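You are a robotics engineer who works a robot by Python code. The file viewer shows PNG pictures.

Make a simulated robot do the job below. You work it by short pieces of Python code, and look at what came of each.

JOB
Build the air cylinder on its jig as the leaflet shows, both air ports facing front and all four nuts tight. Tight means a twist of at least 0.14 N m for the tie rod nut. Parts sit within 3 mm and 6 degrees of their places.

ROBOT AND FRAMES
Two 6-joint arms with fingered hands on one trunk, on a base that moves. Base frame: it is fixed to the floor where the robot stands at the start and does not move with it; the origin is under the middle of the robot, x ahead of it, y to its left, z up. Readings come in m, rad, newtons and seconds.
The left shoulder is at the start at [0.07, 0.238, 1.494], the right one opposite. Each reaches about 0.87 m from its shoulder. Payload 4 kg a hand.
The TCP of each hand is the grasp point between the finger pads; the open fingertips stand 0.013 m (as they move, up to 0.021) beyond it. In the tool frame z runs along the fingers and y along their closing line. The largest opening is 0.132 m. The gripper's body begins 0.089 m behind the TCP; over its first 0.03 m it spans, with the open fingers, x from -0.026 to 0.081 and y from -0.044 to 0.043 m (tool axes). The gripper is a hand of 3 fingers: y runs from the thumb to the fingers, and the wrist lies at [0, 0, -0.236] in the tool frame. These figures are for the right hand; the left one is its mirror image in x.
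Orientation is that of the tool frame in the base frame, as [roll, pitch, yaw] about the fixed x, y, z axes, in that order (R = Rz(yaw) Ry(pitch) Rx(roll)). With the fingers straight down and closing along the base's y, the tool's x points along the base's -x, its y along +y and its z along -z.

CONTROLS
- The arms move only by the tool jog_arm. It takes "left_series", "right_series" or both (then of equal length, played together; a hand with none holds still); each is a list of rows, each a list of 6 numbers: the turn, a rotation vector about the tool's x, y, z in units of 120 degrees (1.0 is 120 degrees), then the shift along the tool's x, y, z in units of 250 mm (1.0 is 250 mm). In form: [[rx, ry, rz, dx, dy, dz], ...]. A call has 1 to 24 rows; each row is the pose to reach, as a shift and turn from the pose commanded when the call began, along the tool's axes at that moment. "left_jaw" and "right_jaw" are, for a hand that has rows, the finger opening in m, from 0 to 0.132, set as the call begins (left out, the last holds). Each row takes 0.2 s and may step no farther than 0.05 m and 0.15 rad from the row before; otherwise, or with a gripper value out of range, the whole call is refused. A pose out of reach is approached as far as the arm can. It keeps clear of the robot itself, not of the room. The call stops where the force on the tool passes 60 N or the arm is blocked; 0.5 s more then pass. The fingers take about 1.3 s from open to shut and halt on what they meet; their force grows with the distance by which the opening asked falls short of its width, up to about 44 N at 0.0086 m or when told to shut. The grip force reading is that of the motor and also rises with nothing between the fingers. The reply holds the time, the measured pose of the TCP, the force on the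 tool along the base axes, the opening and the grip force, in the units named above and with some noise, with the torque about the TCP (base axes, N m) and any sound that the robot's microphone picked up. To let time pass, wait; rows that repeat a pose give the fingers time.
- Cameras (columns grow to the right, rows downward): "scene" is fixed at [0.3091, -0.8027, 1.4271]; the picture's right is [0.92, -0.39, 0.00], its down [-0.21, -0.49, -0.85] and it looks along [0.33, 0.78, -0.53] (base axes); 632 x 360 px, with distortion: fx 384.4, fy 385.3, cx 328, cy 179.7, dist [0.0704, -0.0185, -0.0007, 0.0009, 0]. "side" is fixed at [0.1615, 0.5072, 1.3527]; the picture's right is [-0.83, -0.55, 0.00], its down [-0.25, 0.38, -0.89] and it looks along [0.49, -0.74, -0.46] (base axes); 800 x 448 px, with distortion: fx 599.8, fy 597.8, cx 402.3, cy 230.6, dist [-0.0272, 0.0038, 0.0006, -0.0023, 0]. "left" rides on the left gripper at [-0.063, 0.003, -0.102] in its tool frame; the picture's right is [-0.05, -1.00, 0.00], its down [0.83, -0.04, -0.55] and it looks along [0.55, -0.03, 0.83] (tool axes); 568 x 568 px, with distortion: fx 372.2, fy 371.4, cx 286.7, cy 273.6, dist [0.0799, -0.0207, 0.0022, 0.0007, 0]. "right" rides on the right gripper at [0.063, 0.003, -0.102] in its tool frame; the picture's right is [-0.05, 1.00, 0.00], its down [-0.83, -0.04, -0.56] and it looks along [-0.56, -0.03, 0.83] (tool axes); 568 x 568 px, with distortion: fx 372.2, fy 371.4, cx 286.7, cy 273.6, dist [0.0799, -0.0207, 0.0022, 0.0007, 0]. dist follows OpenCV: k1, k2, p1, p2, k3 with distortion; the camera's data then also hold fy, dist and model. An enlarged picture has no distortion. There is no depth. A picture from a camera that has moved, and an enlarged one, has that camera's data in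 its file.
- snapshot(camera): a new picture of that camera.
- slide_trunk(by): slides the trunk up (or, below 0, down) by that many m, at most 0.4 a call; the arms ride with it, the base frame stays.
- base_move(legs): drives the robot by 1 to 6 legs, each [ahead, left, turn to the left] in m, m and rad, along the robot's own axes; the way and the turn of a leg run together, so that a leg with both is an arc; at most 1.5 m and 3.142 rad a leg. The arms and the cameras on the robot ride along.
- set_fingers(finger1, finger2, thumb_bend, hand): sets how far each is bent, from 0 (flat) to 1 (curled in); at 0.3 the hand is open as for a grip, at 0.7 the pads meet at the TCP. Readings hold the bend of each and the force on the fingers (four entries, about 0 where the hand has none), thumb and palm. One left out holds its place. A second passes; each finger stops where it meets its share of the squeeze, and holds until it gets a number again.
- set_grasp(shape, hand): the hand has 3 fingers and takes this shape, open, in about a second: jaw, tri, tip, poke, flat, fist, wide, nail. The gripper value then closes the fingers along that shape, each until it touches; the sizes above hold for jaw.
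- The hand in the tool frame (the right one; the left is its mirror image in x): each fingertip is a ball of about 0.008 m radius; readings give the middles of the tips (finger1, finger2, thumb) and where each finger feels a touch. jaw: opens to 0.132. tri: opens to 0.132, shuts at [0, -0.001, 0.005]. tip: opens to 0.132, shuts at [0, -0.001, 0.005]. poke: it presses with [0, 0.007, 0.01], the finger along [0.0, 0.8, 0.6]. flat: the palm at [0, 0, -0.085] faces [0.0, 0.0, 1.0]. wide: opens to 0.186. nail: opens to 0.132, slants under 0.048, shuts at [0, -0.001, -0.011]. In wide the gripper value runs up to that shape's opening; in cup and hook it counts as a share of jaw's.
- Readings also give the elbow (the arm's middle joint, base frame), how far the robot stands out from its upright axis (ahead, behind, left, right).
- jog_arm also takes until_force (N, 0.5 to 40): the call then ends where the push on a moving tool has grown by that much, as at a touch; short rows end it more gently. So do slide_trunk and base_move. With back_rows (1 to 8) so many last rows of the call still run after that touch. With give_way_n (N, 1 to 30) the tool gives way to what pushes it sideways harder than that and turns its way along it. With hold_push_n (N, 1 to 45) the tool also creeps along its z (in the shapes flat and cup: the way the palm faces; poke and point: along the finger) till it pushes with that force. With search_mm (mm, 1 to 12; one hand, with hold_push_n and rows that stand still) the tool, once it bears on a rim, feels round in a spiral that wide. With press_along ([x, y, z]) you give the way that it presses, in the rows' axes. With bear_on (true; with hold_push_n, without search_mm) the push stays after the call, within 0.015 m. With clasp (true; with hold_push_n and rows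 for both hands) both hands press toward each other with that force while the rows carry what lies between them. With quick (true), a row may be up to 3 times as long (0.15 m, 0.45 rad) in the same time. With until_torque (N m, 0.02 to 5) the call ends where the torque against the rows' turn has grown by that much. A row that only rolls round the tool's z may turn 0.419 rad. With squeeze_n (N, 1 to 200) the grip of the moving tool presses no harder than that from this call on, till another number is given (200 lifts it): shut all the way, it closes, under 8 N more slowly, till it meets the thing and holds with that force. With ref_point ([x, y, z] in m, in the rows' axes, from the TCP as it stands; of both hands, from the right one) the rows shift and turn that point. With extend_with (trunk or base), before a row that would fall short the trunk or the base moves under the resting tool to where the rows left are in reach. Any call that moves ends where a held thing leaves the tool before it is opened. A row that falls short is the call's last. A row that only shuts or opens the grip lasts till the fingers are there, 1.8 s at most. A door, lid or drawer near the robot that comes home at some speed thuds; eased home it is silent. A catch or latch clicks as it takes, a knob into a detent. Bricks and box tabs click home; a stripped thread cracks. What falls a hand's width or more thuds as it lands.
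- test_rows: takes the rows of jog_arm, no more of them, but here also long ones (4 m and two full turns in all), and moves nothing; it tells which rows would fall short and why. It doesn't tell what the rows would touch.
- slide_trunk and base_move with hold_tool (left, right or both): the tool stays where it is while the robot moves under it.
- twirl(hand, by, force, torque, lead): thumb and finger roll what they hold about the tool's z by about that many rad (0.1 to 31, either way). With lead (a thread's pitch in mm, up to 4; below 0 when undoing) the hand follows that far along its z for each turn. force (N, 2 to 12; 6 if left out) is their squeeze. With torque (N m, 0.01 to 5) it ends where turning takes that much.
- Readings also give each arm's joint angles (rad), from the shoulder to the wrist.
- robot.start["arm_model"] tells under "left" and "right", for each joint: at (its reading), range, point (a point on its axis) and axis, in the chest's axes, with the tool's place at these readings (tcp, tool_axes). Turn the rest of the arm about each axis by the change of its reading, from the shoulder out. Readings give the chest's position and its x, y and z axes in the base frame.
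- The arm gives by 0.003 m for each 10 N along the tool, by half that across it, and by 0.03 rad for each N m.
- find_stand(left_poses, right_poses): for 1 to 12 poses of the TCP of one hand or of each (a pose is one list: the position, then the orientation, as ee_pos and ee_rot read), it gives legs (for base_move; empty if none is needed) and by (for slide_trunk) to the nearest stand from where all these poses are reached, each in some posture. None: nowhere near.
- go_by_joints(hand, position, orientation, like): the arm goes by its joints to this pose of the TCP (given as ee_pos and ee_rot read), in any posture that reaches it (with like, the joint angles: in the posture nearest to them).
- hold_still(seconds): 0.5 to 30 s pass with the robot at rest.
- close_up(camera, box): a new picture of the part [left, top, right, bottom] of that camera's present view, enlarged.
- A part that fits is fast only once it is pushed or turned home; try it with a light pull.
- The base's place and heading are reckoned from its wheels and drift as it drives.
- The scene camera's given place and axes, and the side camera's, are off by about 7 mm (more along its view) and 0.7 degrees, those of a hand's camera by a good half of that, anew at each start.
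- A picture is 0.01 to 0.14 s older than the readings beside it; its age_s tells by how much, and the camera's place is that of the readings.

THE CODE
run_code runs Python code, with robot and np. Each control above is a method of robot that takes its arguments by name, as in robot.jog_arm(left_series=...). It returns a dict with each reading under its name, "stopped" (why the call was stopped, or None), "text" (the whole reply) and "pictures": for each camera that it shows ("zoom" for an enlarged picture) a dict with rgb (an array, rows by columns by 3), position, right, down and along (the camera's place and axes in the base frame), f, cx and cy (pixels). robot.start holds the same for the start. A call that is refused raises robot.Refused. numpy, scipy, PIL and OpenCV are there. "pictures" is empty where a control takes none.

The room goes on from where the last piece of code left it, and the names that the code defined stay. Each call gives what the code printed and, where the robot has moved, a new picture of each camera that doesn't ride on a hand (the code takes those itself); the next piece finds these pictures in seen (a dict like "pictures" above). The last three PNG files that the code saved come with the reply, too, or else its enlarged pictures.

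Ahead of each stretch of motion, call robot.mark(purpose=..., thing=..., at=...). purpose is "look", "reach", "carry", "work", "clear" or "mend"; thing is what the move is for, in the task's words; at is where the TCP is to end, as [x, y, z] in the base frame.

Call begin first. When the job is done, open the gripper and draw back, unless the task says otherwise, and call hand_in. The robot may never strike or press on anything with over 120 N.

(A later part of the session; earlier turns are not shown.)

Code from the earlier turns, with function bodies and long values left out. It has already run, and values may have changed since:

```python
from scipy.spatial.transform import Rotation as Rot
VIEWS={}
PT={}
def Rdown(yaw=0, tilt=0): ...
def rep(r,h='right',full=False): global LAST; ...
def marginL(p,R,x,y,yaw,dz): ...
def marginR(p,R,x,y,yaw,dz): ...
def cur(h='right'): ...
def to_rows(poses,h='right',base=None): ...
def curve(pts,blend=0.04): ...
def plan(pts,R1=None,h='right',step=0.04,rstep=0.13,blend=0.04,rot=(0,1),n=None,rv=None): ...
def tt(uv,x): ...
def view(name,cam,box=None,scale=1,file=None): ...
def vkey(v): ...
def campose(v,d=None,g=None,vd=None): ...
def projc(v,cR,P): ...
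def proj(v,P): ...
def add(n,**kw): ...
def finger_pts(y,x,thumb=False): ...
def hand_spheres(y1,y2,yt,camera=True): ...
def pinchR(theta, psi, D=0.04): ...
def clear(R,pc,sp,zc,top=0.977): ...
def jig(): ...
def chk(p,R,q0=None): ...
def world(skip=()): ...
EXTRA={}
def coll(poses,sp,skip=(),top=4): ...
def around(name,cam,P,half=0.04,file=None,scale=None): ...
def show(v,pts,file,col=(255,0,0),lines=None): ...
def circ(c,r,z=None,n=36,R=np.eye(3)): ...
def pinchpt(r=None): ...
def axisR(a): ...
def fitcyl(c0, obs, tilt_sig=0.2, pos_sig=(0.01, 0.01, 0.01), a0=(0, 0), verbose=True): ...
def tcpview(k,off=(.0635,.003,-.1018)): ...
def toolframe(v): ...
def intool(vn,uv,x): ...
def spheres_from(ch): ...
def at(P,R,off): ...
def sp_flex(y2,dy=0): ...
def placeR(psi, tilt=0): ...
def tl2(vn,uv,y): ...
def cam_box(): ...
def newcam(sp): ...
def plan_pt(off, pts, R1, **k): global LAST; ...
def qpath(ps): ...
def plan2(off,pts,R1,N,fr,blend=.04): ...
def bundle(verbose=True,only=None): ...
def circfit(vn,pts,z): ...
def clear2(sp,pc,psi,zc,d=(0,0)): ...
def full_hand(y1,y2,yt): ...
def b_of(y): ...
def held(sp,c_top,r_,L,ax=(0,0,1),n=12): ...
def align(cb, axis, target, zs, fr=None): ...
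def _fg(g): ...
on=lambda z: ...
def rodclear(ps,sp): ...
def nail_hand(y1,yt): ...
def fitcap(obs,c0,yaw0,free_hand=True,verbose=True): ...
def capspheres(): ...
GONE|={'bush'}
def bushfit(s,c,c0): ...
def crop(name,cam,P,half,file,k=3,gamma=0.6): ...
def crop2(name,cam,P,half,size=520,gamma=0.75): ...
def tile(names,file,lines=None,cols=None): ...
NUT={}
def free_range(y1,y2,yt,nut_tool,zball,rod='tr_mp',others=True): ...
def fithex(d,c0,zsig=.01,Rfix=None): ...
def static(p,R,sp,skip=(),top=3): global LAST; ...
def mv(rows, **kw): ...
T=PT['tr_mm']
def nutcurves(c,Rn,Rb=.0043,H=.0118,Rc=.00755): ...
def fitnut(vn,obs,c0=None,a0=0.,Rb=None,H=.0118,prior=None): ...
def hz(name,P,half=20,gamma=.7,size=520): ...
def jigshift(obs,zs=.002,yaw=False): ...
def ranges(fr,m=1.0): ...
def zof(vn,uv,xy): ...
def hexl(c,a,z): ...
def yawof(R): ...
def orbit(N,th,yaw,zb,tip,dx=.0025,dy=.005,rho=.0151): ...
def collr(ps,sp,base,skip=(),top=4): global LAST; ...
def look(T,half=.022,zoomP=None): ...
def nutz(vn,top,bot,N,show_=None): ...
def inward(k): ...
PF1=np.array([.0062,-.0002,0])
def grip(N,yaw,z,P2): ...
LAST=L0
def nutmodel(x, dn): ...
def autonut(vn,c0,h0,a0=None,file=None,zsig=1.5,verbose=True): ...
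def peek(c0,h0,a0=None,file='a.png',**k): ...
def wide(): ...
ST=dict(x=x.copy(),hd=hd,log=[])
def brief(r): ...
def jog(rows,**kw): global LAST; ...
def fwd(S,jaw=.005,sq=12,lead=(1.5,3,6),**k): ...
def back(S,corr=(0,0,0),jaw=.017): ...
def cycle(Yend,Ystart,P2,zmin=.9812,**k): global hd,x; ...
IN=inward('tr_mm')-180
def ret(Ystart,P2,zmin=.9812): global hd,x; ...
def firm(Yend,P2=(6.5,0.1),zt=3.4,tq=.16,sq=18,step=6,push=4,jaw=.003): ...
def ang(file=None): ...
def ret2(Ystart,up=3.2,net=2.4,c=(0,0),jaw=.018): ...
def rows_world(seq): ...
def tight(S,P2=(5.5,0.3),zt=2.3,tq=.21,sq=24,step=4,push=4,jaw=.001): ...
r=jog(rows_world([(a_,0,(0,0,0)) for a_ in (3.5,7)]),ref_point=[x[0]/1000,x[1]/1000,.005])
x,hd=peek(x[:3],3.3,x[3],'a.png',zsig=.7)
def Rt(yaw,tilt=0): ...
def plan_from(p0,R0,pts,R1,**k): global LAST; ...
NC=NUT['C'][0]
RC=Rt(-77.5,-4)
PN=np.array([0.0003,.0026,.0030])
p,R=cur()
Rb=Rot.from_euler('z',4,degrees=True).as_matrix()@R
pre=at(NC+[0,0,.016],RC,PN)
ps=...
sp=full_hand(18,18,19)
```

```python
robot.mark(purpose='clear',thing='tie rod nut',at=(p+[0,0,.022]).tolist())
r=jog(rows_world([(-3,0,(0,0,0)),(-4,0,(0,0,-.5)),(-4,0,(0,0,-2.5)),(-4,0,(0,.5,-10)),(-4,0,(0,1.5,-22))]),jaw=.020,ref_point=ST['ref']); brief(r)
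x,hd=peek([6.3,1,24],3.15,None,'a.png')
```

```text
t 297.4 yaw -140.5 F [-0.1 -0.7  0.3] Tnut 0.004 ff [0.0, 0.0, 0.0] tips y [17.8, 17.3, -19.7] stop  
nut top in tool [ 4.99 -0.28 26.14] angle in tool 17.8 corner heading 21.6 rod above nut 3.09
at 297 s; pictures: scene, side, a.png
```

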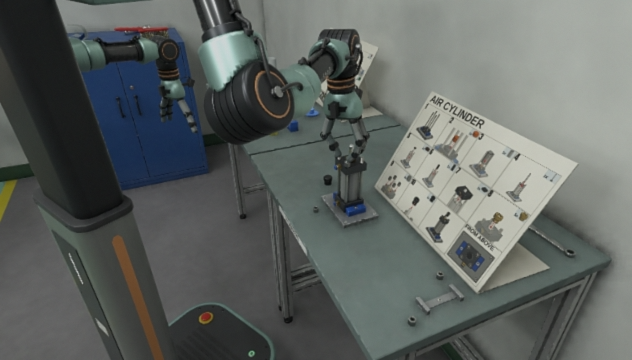

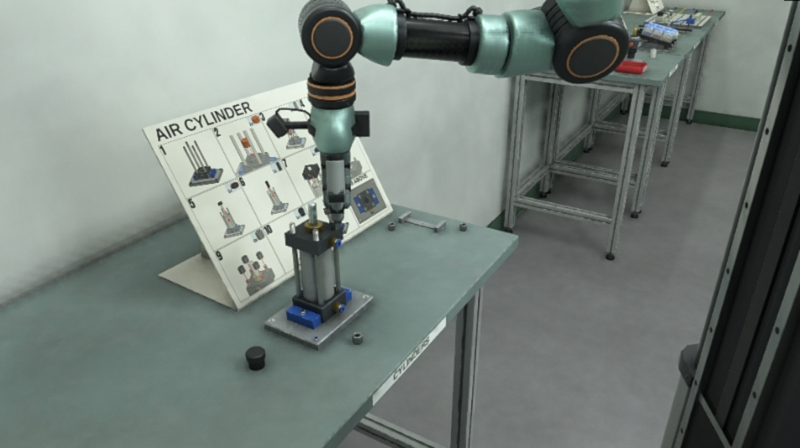

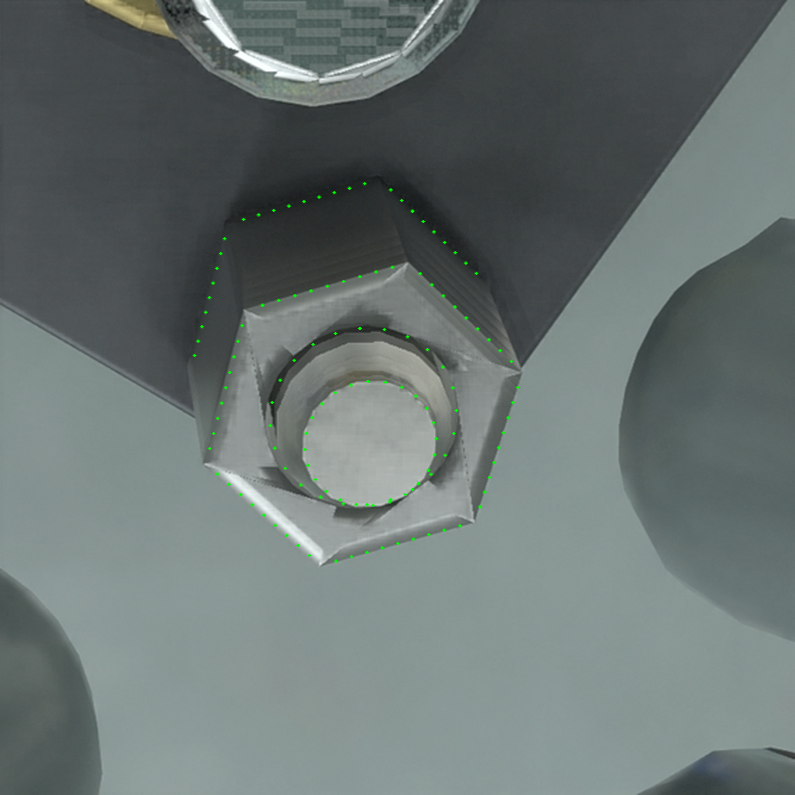

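```python
p,R=cur()
ps=plan([p+[0.001,-.010,.010],[0.675,-0.16,1.0],[0.735,-0.30,0.93],pre+[-.003,0,.03],pre],RC,step=.042,blend=.04,rot=(.05,.8))
coll(ps,sp,top=4); qpath(ps)
robot.mark(purpose='reach',thing='tie rod nut',at=at(NC,RC,PN).tolist())
r=rep(robot.jog_arm(right_series=to_rows(ps)))
def tablenut(c0,file='a.png'):
    # nut on the bench: no rod in it
    v=view('_tmp','right'); pT,RT_=toolframe(v); hz('h1z',pT+RT_@(np.array(c0)/1000+[0,0,.002]),size=795); return autonut('h1z',np.array(c0,float),0.,None,file)
p,R=cur(); x,hd=tablenut(R.T@(NC-p)*1000); print(R.T@(NC-p)*1000)
```

```text
clearance [('nutC', (10.5, 'f1', 12)), ('tr_mm', (14.7, 'th', 0)), ('nut_mm', (15.4, 'th', 0)), ('holdB', (19.6, 'f2', 12))]
q min [-0.7   0.6   0.    0.93  0.48 -1.66 -0.26  0.  ] max [-0.22  1.23  0.    2.11  1.16 -0.87  1.7   0.  ] max step [0.11 0.19 0.   0.17 0.13 0.18 0.29 0.  ]
stop: None | t 301.0 pos [0.7489, -0.3453, 0.85] rot [3.077, 0.0, 1.784] F [-0.3, -0.2, -0.1] T [0.0, 0.0, 0.03] open 0.0201 gf 0.0
   bend [0.64, 0.64, 0.64] ff [0.0, 0.0, 0.0, 0.0, 0.1, 0.0] tips [[0.0121, 0.0178, 0.0053], [-0.0121, 0.0184, 0.0048], [-0.0005, -0.0197, 0.0042]] q [-0.239, 0.838, 0.0, 0.953, 1.089, -0.901, -0.243]
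    right joints allow a turn about the tool's z of : [3.142, -2.618]
nut top in tool [ 2.15 -0.   18.12] angle in tool 58.8 corner heading 43.3 rod above nut 3.39
[ 0.4811  1.8052 19.4889]
at 301 s; pictures: scene, side, a.png
```

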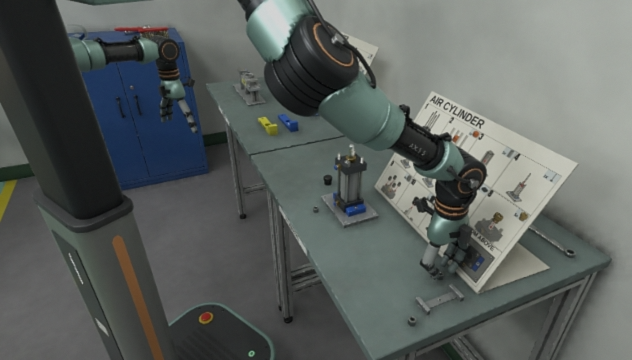

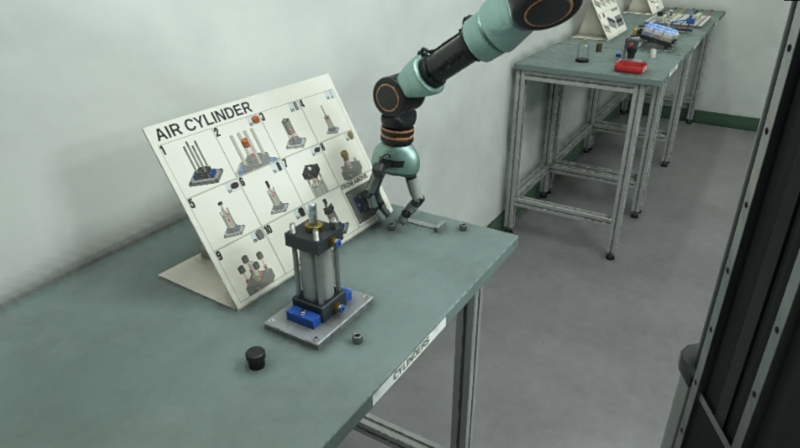

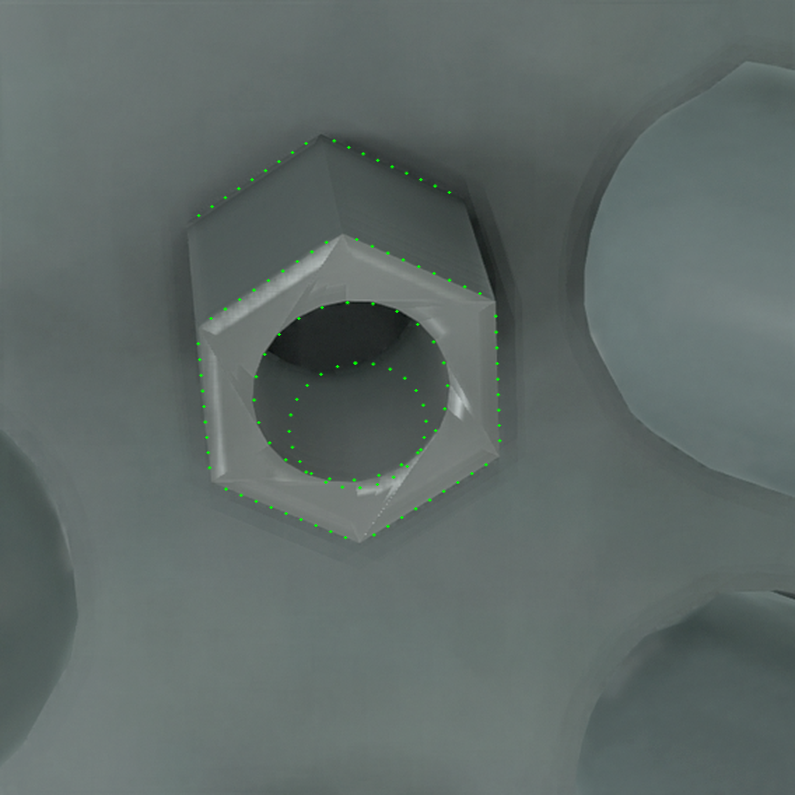

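```python
p,R=cur(); dn=R.T@[0,0,-1.]
r=jog([(0,0,0,*(np.array([1.0,-1.5,0])+dn*d)) for d in (6,10.5,13,15,17,19)],until_force=2.5); brief(r); print(r.get('right_touch'),r['right_ee_pos'])
if r['stopped']:
    r=jog([(0,0,0,0,0,0)]*2,jaw=0.0,squeeze_n=8,hold_push_n=2); brief(r); print(r.get('right_touch'),r['right_fingertips'])
x,hd=tablenut([.3,3,4])
```

```text
t 302.6 yaw -77.8 F [0.4 0.3 0.7] Tnut 0.002 ff [0.0, 0.0, 0.5] tips y [17.8, 18.4, -20.1] stop stopped in row 5 (right hand): the force on the tool changed by as muc 
[None, None, [0.0, -0.0213, 0.0147]] [0.7475, -0.3452, 0.8358]
  t 304.7 yaw -77.8 F [-0.5 -0.3  2. ] Tnut -0.013 ff [3.9, 3.5, 7.4] tips y [6.8, 10.4, -7.9] stop  
[[0.0066, 0.0046, 0.0044], [-0.0068, 0.0078, 0.0048], [0.0, -0.004, 0.0057]] [[0.0127, 0.0068, 0.0052], [-0.0122, 0.0104, 0.0047], [0.0003, -0.0079, 0.003]]
nut top in tool [-0.76  4.32  4.36] angle in tool 23.8 corner heading 18.4 rod above nut 3.18
at 305 s; pictures: scene, side, a.png
```

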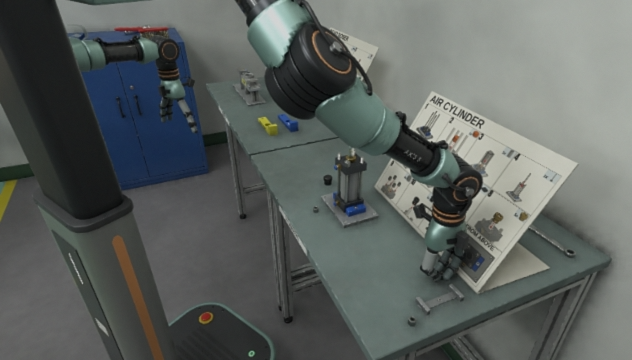

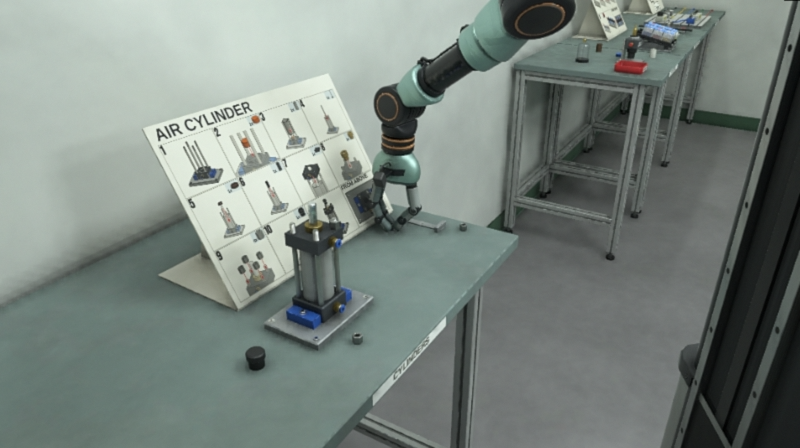

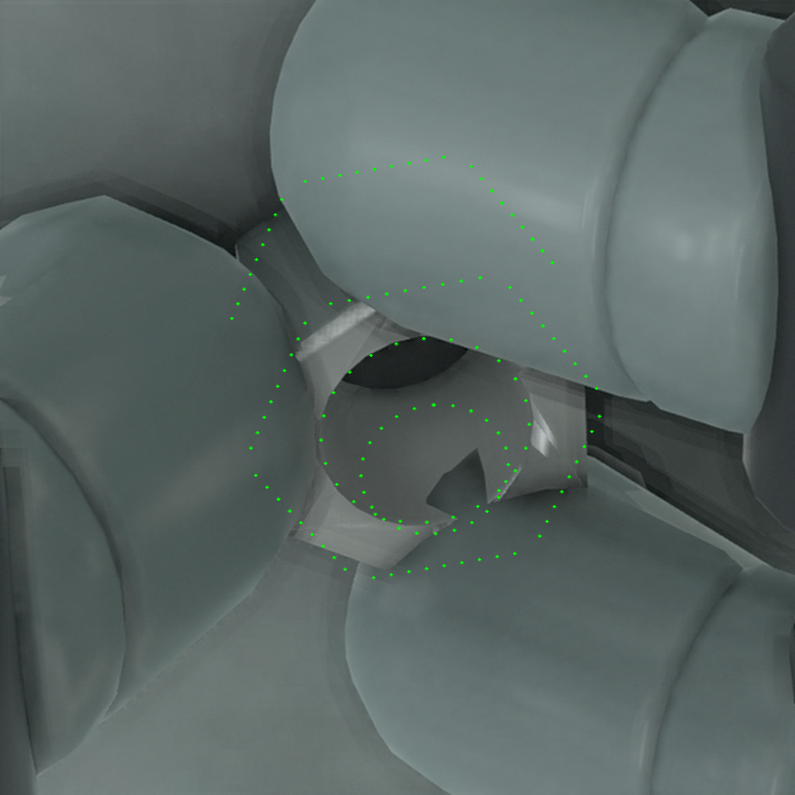

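```python
GONE.add('nutC'); T=PT['tr_pp']
p,R=cur(); NT=np.array([-.0006,.004,.0044]); NBOT=NT+[0,-.0008,.0118]
sp=held(full_hand(7,10,9),NT,.0075,.0118); R1=Rt(-92,-4); tgt=at(T+[0,0,.005],R1,NBOT)
ps=[(p+[0,0,.008],R),(p+[0,0,.020],R)]
ps+=plan_from(ps[-1][0],R,[p+[-.004,.01,.06],[0.722,-0.24,0.975],[0.708,-0.12,1.036],[tgt[0]+.002,tgt[1]-.002,1.038],tgt+[0,0,.012],tgt],R1,step=.04,blend=.025,rot=(.1,.7))
coll(ps,sp,top=5); qpath(ps); print(len(ps),tgt); print(robot.test_rows(right_series=to_rows(ps))['text'][:200])
for q_ in ps[-6:]: print(q_[0].round(3))
```

```text
clearance [('tr_pp', (4.7, 'held', 14)), ('prodJ', (8.1, 'th', 14)), ('holdB', (10.3, 'f2', 0)), ('bushJ', (15.1, 'held', 14)), ('capJ', (19.7, 'held', 14))]
q min [-0.69  0.39  0.    0.9   0.34 -1.79 -0.27  0.  ] max [-0.15  1.3   0.    2.06  1.14 -0.88  0.95  0.  ] max step [0.12 0.23 0.   0.18 0.18 0.21 0.22 0.  ]
15 [ 0.6952 -0.0266  1.0001]
every row is in reach
right fingertips at the last pose, as now bent (base frame): [[0.701, -0.014, 0.994], [0.703, -0.039, 0.994], [0.685, -0.026, 0.995]]
[ 0.711 -0.149  1.021]
[ 0.707 -0.115  1.034]
[ 0.703 -0.078  1.037]
[ 0.699 -0.041  1.037]
[ 0.696 -0.027  1.015]
[ 0.695 -0.027  1.   ]
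at 305 s; pictures: scene, side
```

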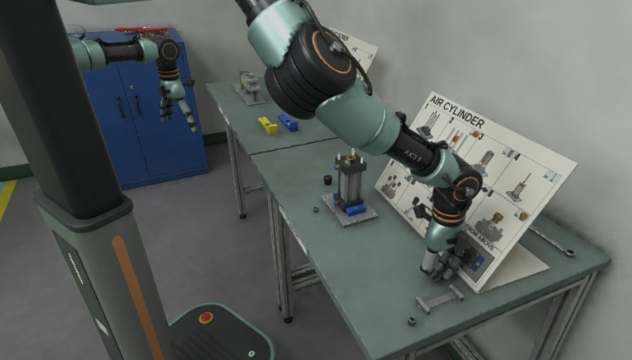

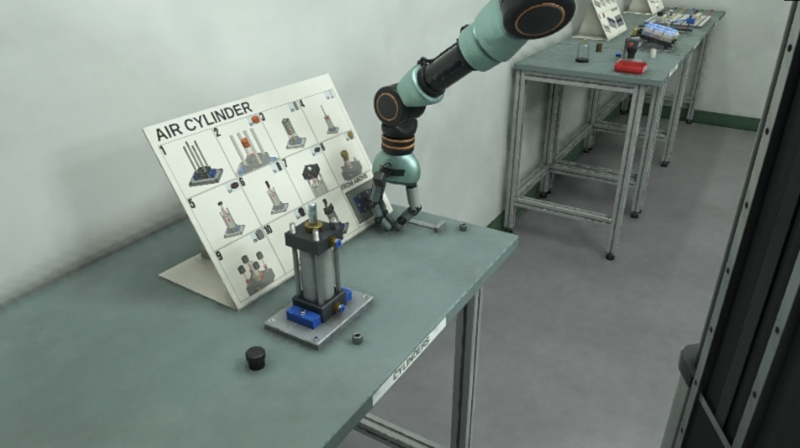

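```python
ps2=ps[:-2]+[(tgt+[.0015,-.0015,.031],R1),(tgt+[0,0,.014],R1),(tgt,R1)]
robot.mark(purpose='carry',thing='tie rod nut',at=at(T,R1,NBOT).tolist())
r=rep(robot.jog_arm(right_series=to_rows(ps2)))
view('h1','right',[150,150,420,420],1.7,'a.png')
v=view('_tmp','right'); pT,RT_=toolframe(v); hz('h1z',pT+RT_@[0,.003,.008],size=1079,gamma=.6); show('h1z',[],'b.png')
print({k:proj(VIEWS['h1'],PT[k]).round() for k in('tr_pp','tr_mp','tr_pm','tr_mm')})
crop2('s1','side',T+[0,0,.005],.022,size=700); crop2('c1','scene',T+[0,0,.005],.022,size=700); tile(['s1','c1'],'c.png')
```

```text
stop: None | t 308.8 pos [0.6936, -0.0266, 1.0009] rot [3.065, 0.002, 1.542] F [-0.2, -0.1, 0.3] T [-0.05, 0.03, -0.01] open 0.0024 gf 7.8
   bend [0.7, 0.7, 0.7] ff [4.4, 5.0, 0.0, 0.0, 5.5, 0.0] tips [[0.0127, 0.0068, 0.0052], [-0.012, 0.0092, 0.0039], [0.0003, -0.0079, 0.003]] q [-0.171, 0.389, 0.0, 1.984, 0.342, -1.726, 0.709]
    right_touch : [[0.0073, 0.0047, 0.0031], [-0.0076, 0.0072, 0.0048], [0.0001, -0.0007, 0.0043]]
    right joints allow a turn about the tool's z of : [2.269, -3.665]
{'tr_pp': array([565., 277.]), 'tr_mp': array([179., 332.]), 'tr_pm': array([595., 578.]), 'tr_mm': array([264., 625.])}
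at 309 s; pictures: scene, side, a.png, b.png, c.png
```

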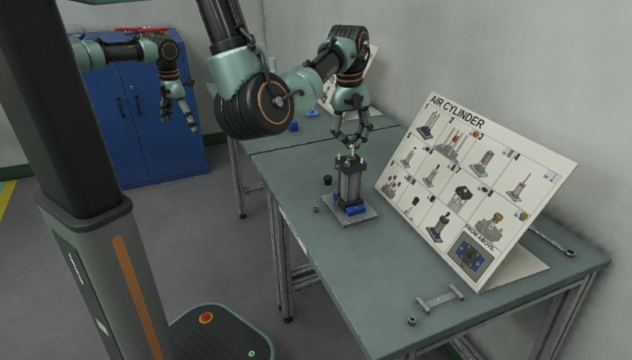

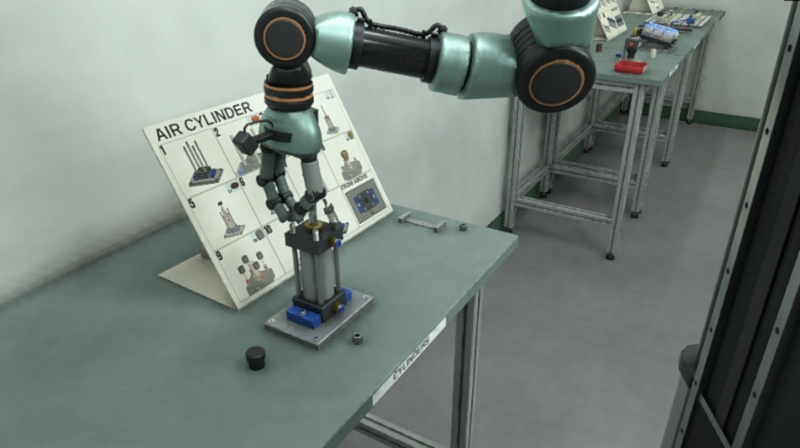

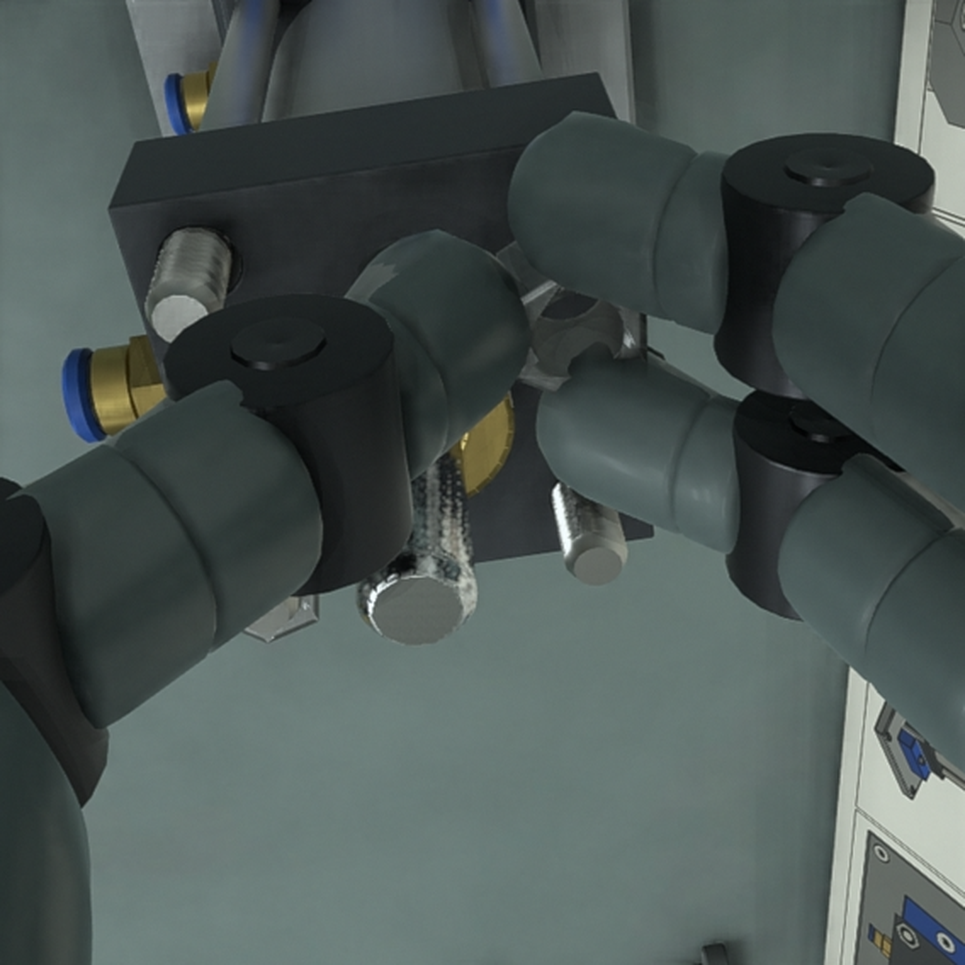

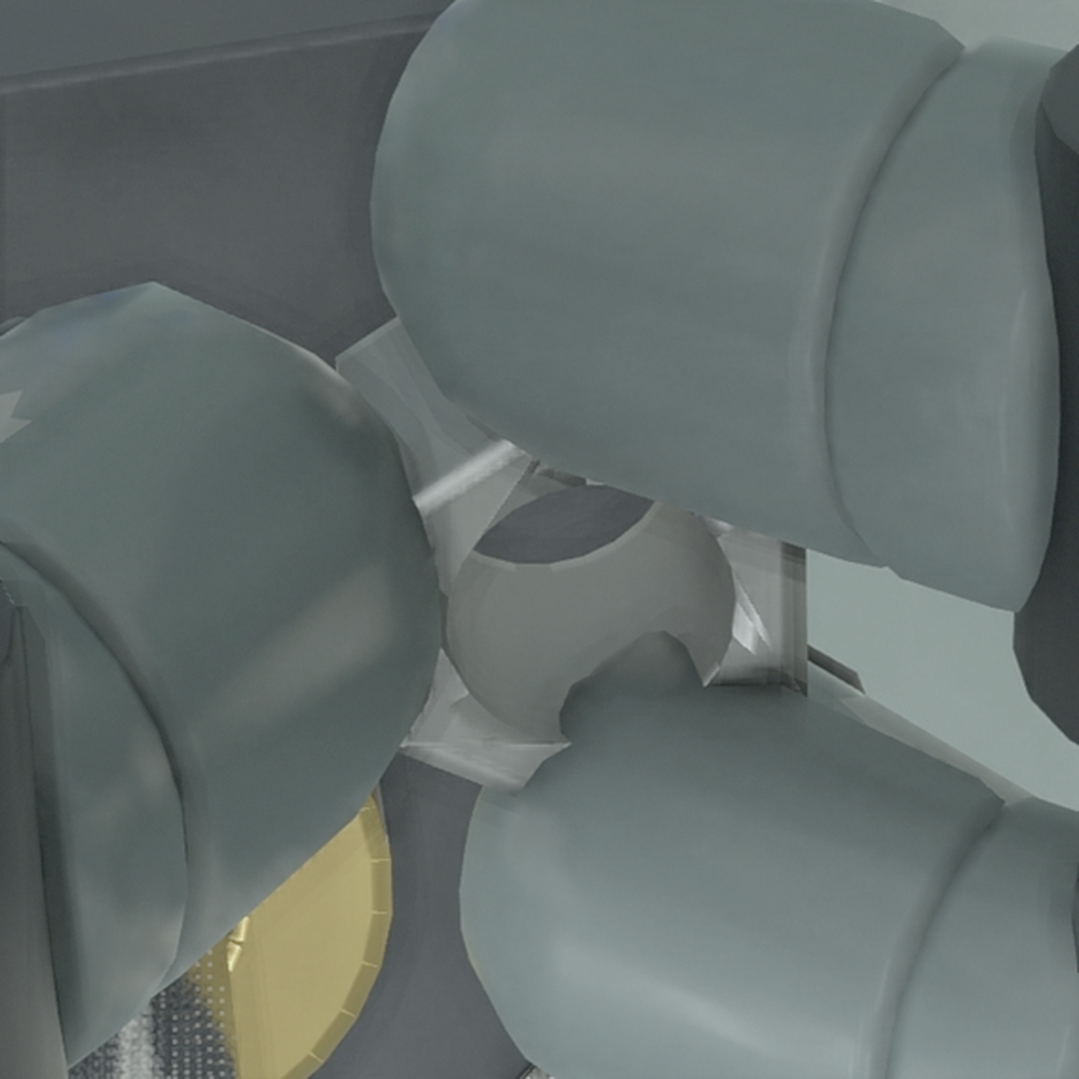

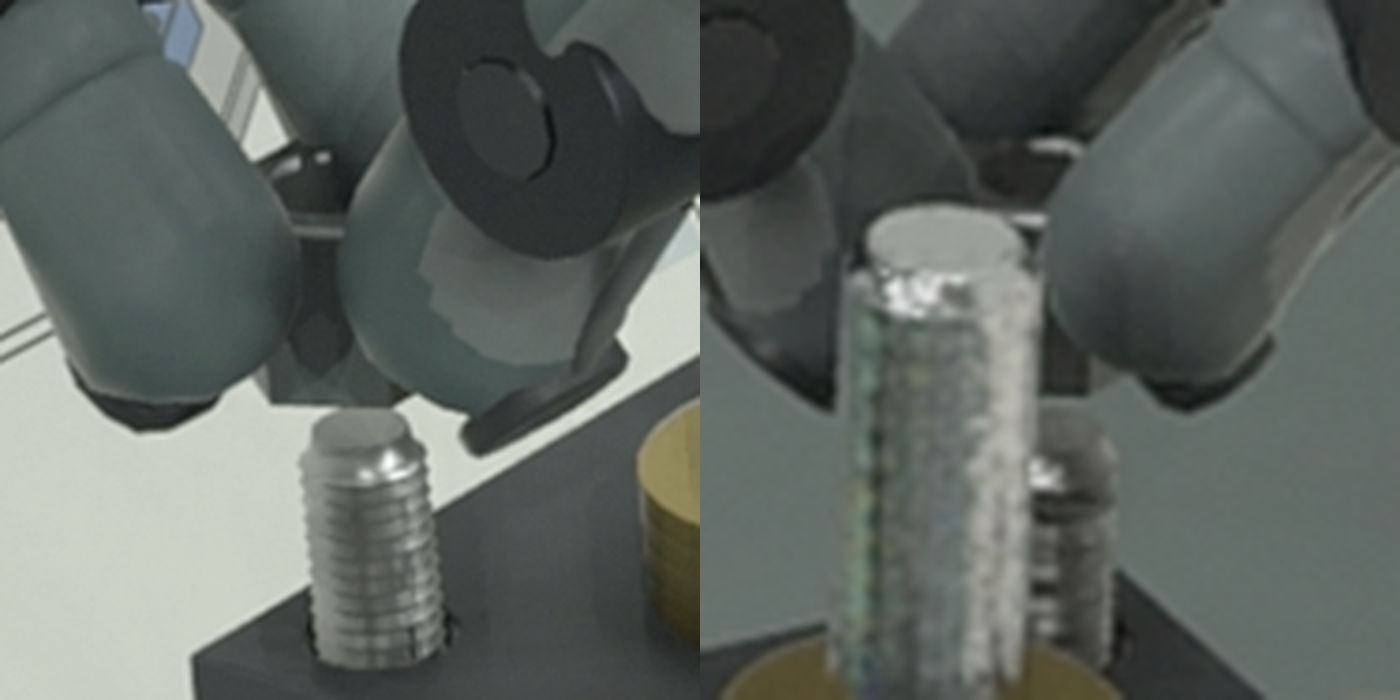

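```python
c1,Rn1,Ls1=fitnut('h1z',dict(ht=[(413,497),(500,440),(403,753),(515,793),(806,560),(807,685)],hb=[(345,351),(397,318)],vb=[(335,358)],bt=[(445,615),(735,600),(600,484),(500,522),(480,700),(530,733),(712,680),(700,520)],bb=[(473,548),(535,564),(600,548),(655,502)]),c0=NT)
show('h1z',[],'a.png',lines=Ls1)
F_=jigshift([('h1',PT['tr_mp'],(181,318)),('h1',PT['tr_pm'],(597,566))],zs=.002)
pT,RT_=toolframe(VIEWS['h1']); rt=RT_.T@(F_(T)-pT); nb=c1+Rn1@[0,0,.0118]; dn=RT_.T@[0,0,-1.]
d=rt-nb; print('rod top',(rt*1000).round(2),'gap',round(d@dn*1000,2),'lateral',((d-dn*(d@dn))*1000).round(2),'nut axis vs vertical',np.degrees(np.cross(Rn1[:,2],dn)).round(1))
nbw=T-RT_@d; a_=np.arctan2((RT_@Rn1[:,0])[1],(RT_@Rn1[:,0])[0])
tile(['s1','c1'],'c.png',lines=[[hexl(nbw,a_,nbw[2]),circ(T,.003)]]*2)
```

```text
top [-0.78  4.43  3.97] tilt [ 4.4 -0.5 -1.6] bore 4.4 bottom [-0.89  3.52 15.74] rms 1.05
jig shift [ 0.36  1.29 -0.69] -0.0 res [-0.1  0.2  0.2 -0.2 -0.3 -0. ]
rod top [-1.79  4.11 21.6 ] gap 5.81 lateral [-0.89  1.02  0.07] nut axis vs vertical [-0.2  0.4  0. ]
at 309 s; pictures: a.png, c.png
```

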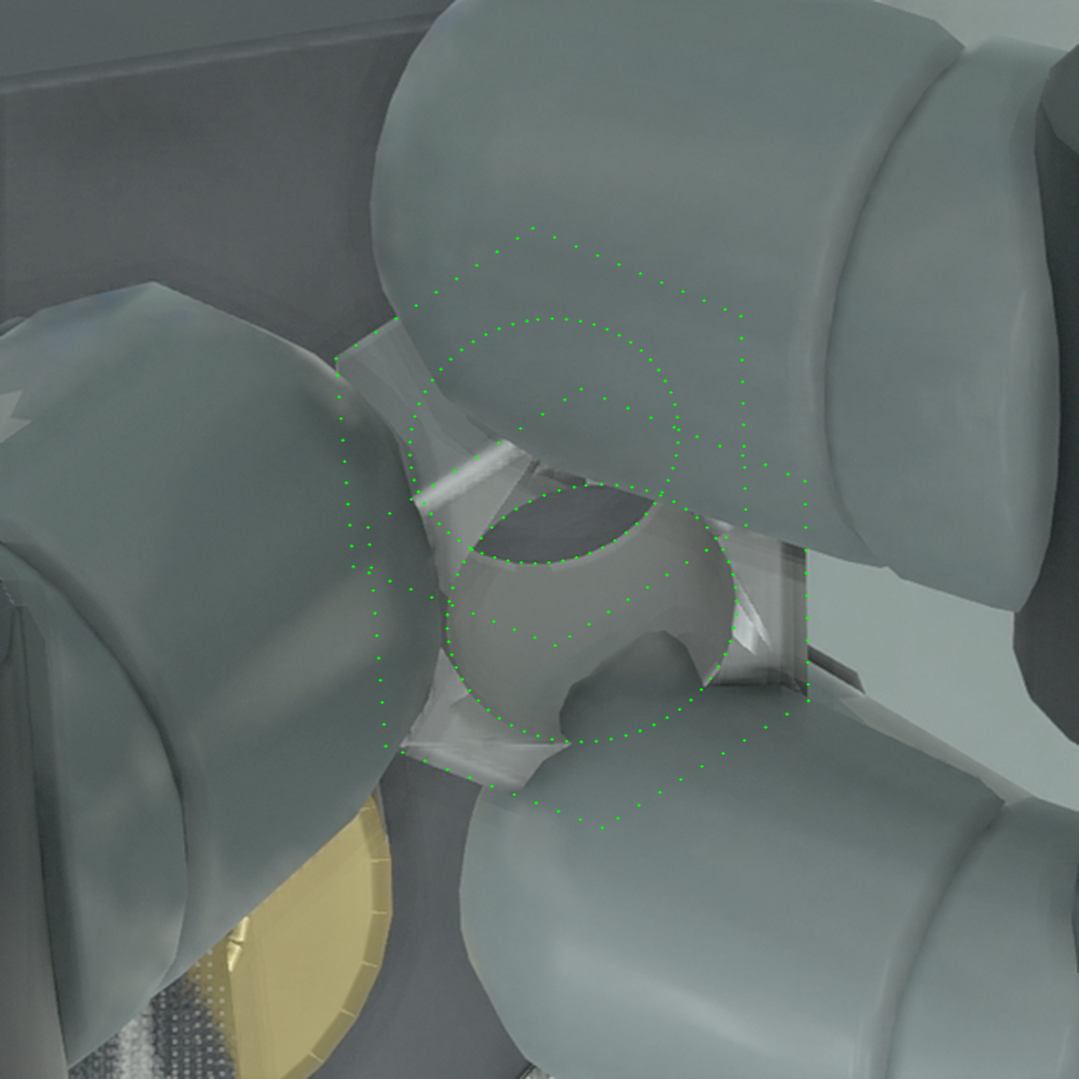

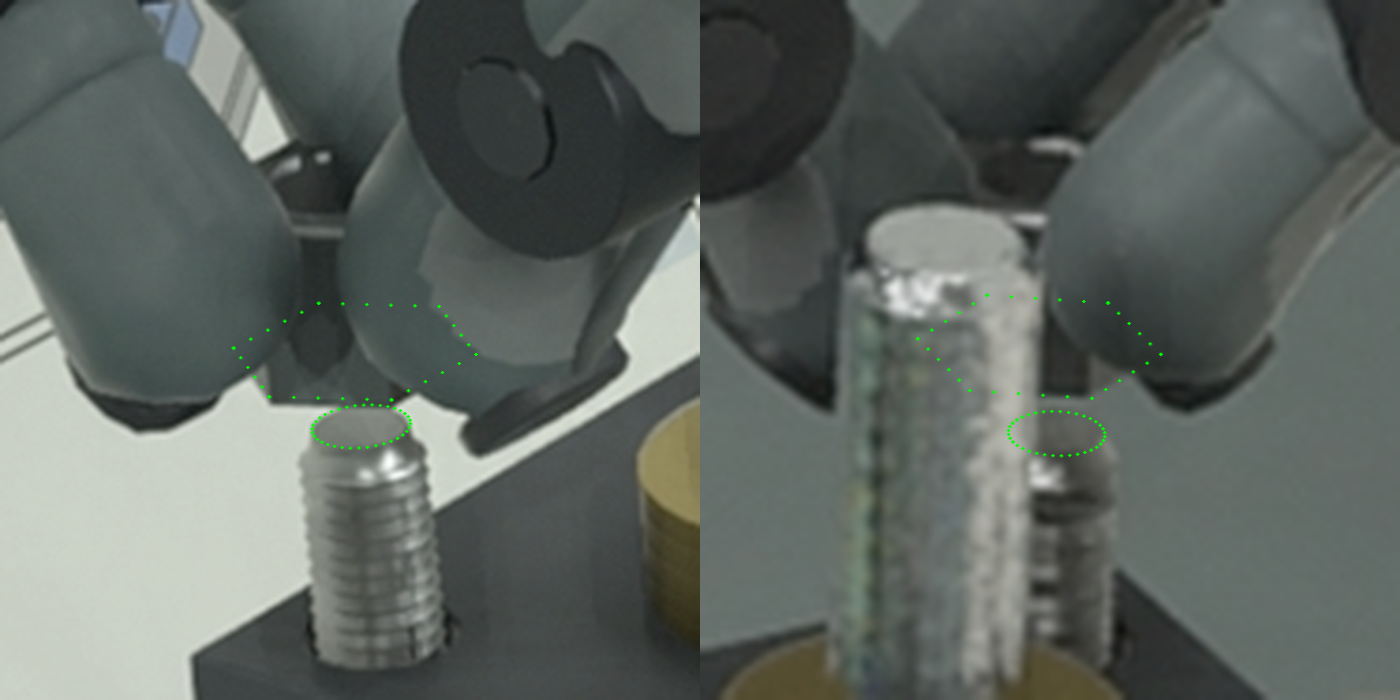

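```python
lat=np.array([-.9,1.0,0.07])
r=jog([(0,0,0,*(lat+dn*d_)) for d_ in (2.5,5,7,10,13,15.5,17,18.5,20)],until_force=3); ST['ref']=[-.0008,.0044,.005]; brief(r); print(r['right_ee_pos'],r['right_touch'])
v=view('_tmp','right'); pT,RT_=toolframe(v); hz('h1z',pT+RT_@[0,.003,.006],size=795); view('h1','right',[150,150,420,420],1.4); tile(['h1','h1z'],'a.png')
crop2('s1','side',T-[0,0,.003],.022,size=700); crop2('c1','scene',T-[0,0,.003],.022,size=700); tile(['s1','c1'],'c.png')
```

```text
t 311.0 yaw -91.7 F [ 0.4 -0.6  0.5] Tnut -0.038 ff [5.8, 6.2, 5.5] tips y [6.8, 9.2, -7.9] stop stopped in row 9 (right hand): the force on the tool changed by as muc 
[0.6938, -0.0264, 0.9828] [[0.0062, 0.0044, 0.0044], [-0.0072, 0.0067, 0.0069], [0.0002, -0.0008, 0.0044]]
at 311 s; pictures: scene, side, a.png, c.png
```

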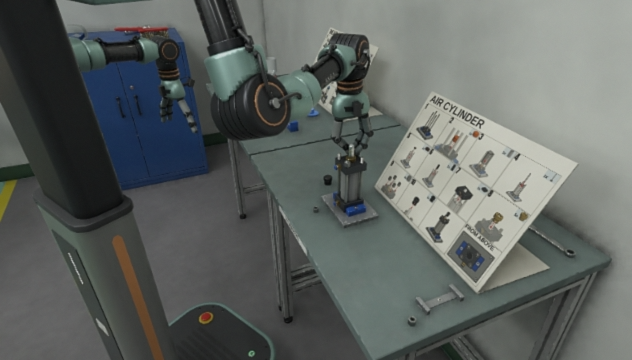

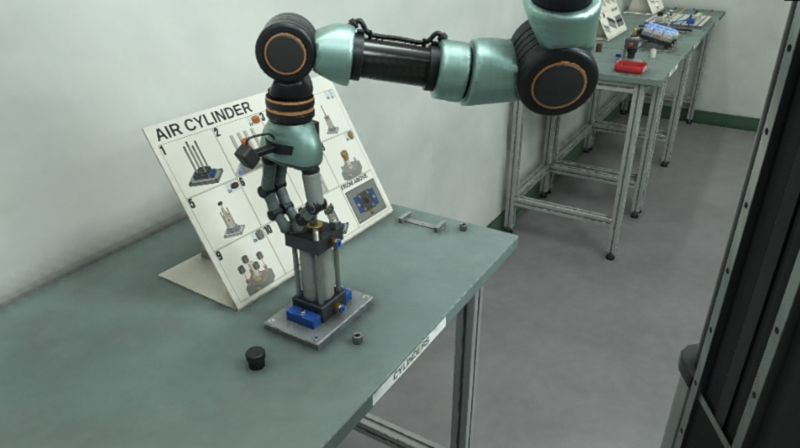

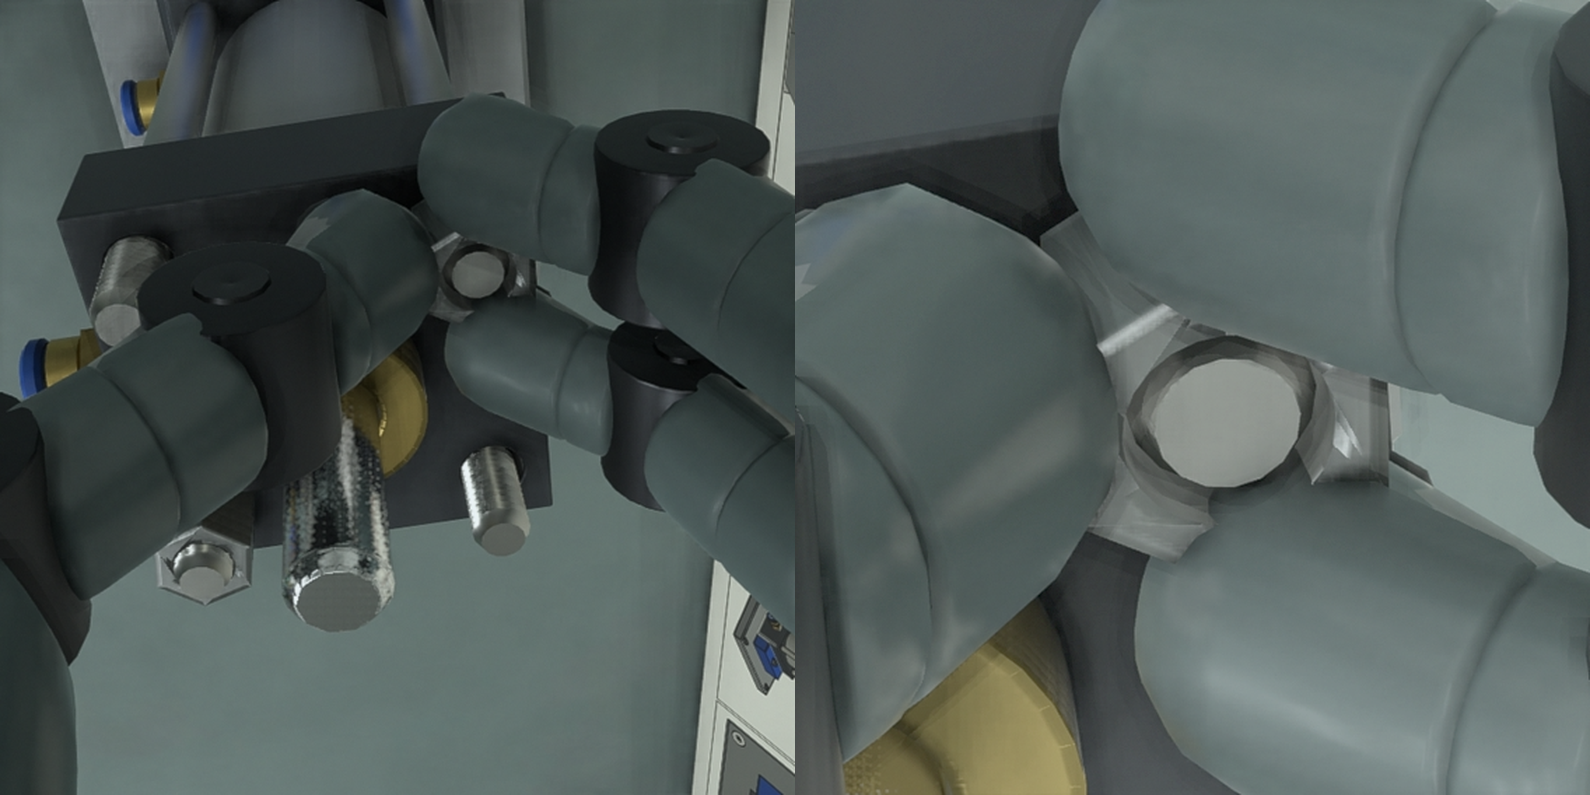

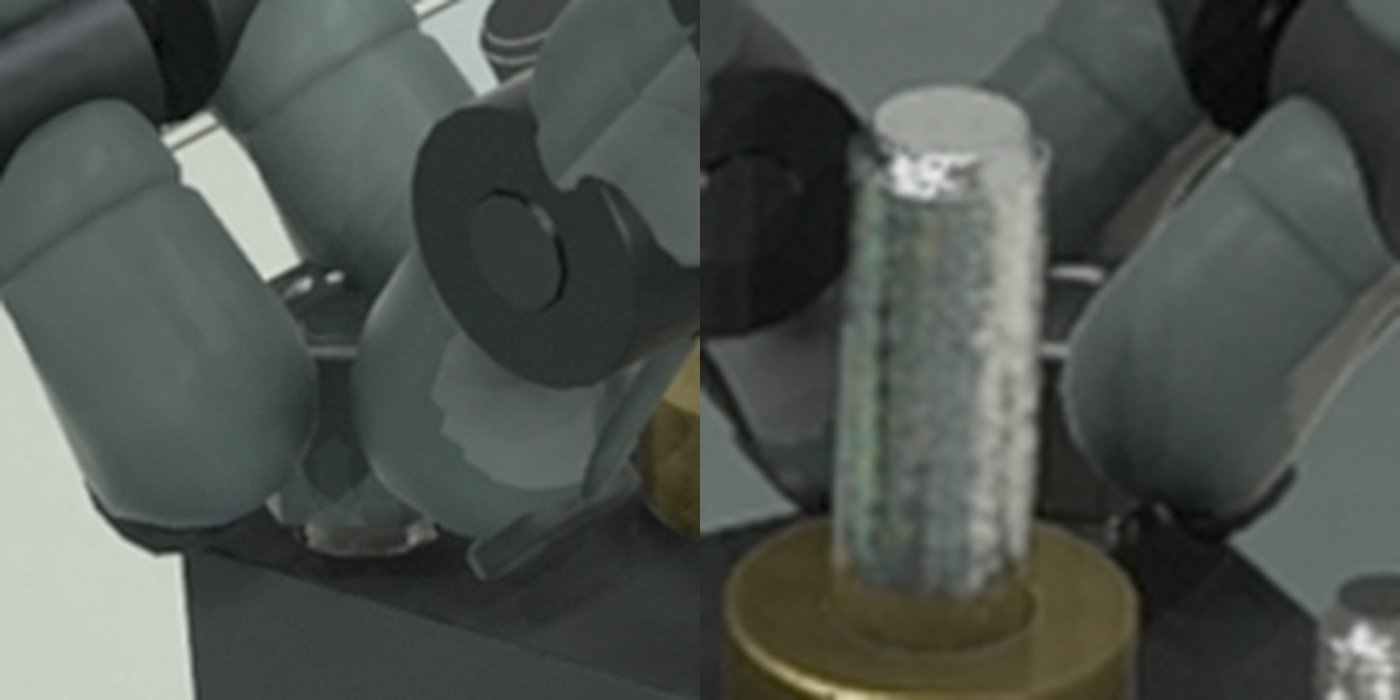

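```python
robot.mark(purpose='work',thing='tie rod nut',at=cur()[0].tolist())
r=jog(rows_world([(a_,0,(0,0,0)) for a_ in (8,16,24,31)]),ref_point=ST['ref'],hold_push_n=2.5,until_torque=.12); brief(r)
IN=inward('tr_pp')+180
def to_pinch(Ystart,n0,P2,untilt=4,dz=0.):
    # n0: nut top in the tool now (mm); P2: where it is to be after the swing
    y=np.degrees(yawof(cur()[1])); S=(Ystart-y)%360; p,R=cur(); dn=R.T@[0,0,-1.]
    seq=[(0,0,(0,0,0))]; n=int(np.ceil(S/20))
    for k in np.linspace(0,1,n+1)[1:]:
        Q=(Rot.from_rotvec(dn*np.radians(-S*k))*Rot.from_euler('x',untilt*k,degrees=True)).as_matrix()
        seq.append((-S*k,untilt*k,tuple(Q@((np.array(n0)-P2)*min(1,k*1.3))-dn*(1.0*(k<1)))))
    r=jog(rows_world(seq),jaw=.018,squeeze_n=20,ref_point=(np.array(n0)/1000).tolist(),quick=True); brief(r)
to_pinch(IN-118,(-.8,4.4,3.4),np.array([-5.7,0,3.2]))
x,hd=peek([-5.7,0,3.2],-.4); print('ztcp',.9792+(x[2]-x[4])/1000,LAST['right_ee_rot'])
crop2('s1','side',T-[0,0,.003],.03,size=700); crop2('c1','scene',T-[0,0,.003],.03,size=700); tile(['s1','c1'],'c.png')
```

```text
t 312.3 yaw -123.1 F [2.1 1.6 2.9] Tnut 0.027 ff [6.2, 4.5, 5.8] tips y [6.8, 9.2, -7.9] stop  
  t 314.5 yaw -70.2 F [-0.3  0.3  0.1] Tnut 0.008 ff [0.0, 0.0, 0.3] tips y [16.5, 16.7, -17.5] stop  
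nut top in tool [-4.87  0.08  0.71] angle in tool 47.7 corner heading 1.9 rod above nut -0.51
ztcp 0.980415579081536 [3.141, 0.003, 1.917]
at 317 s; pictures: scene, side, a.png, c.png
```

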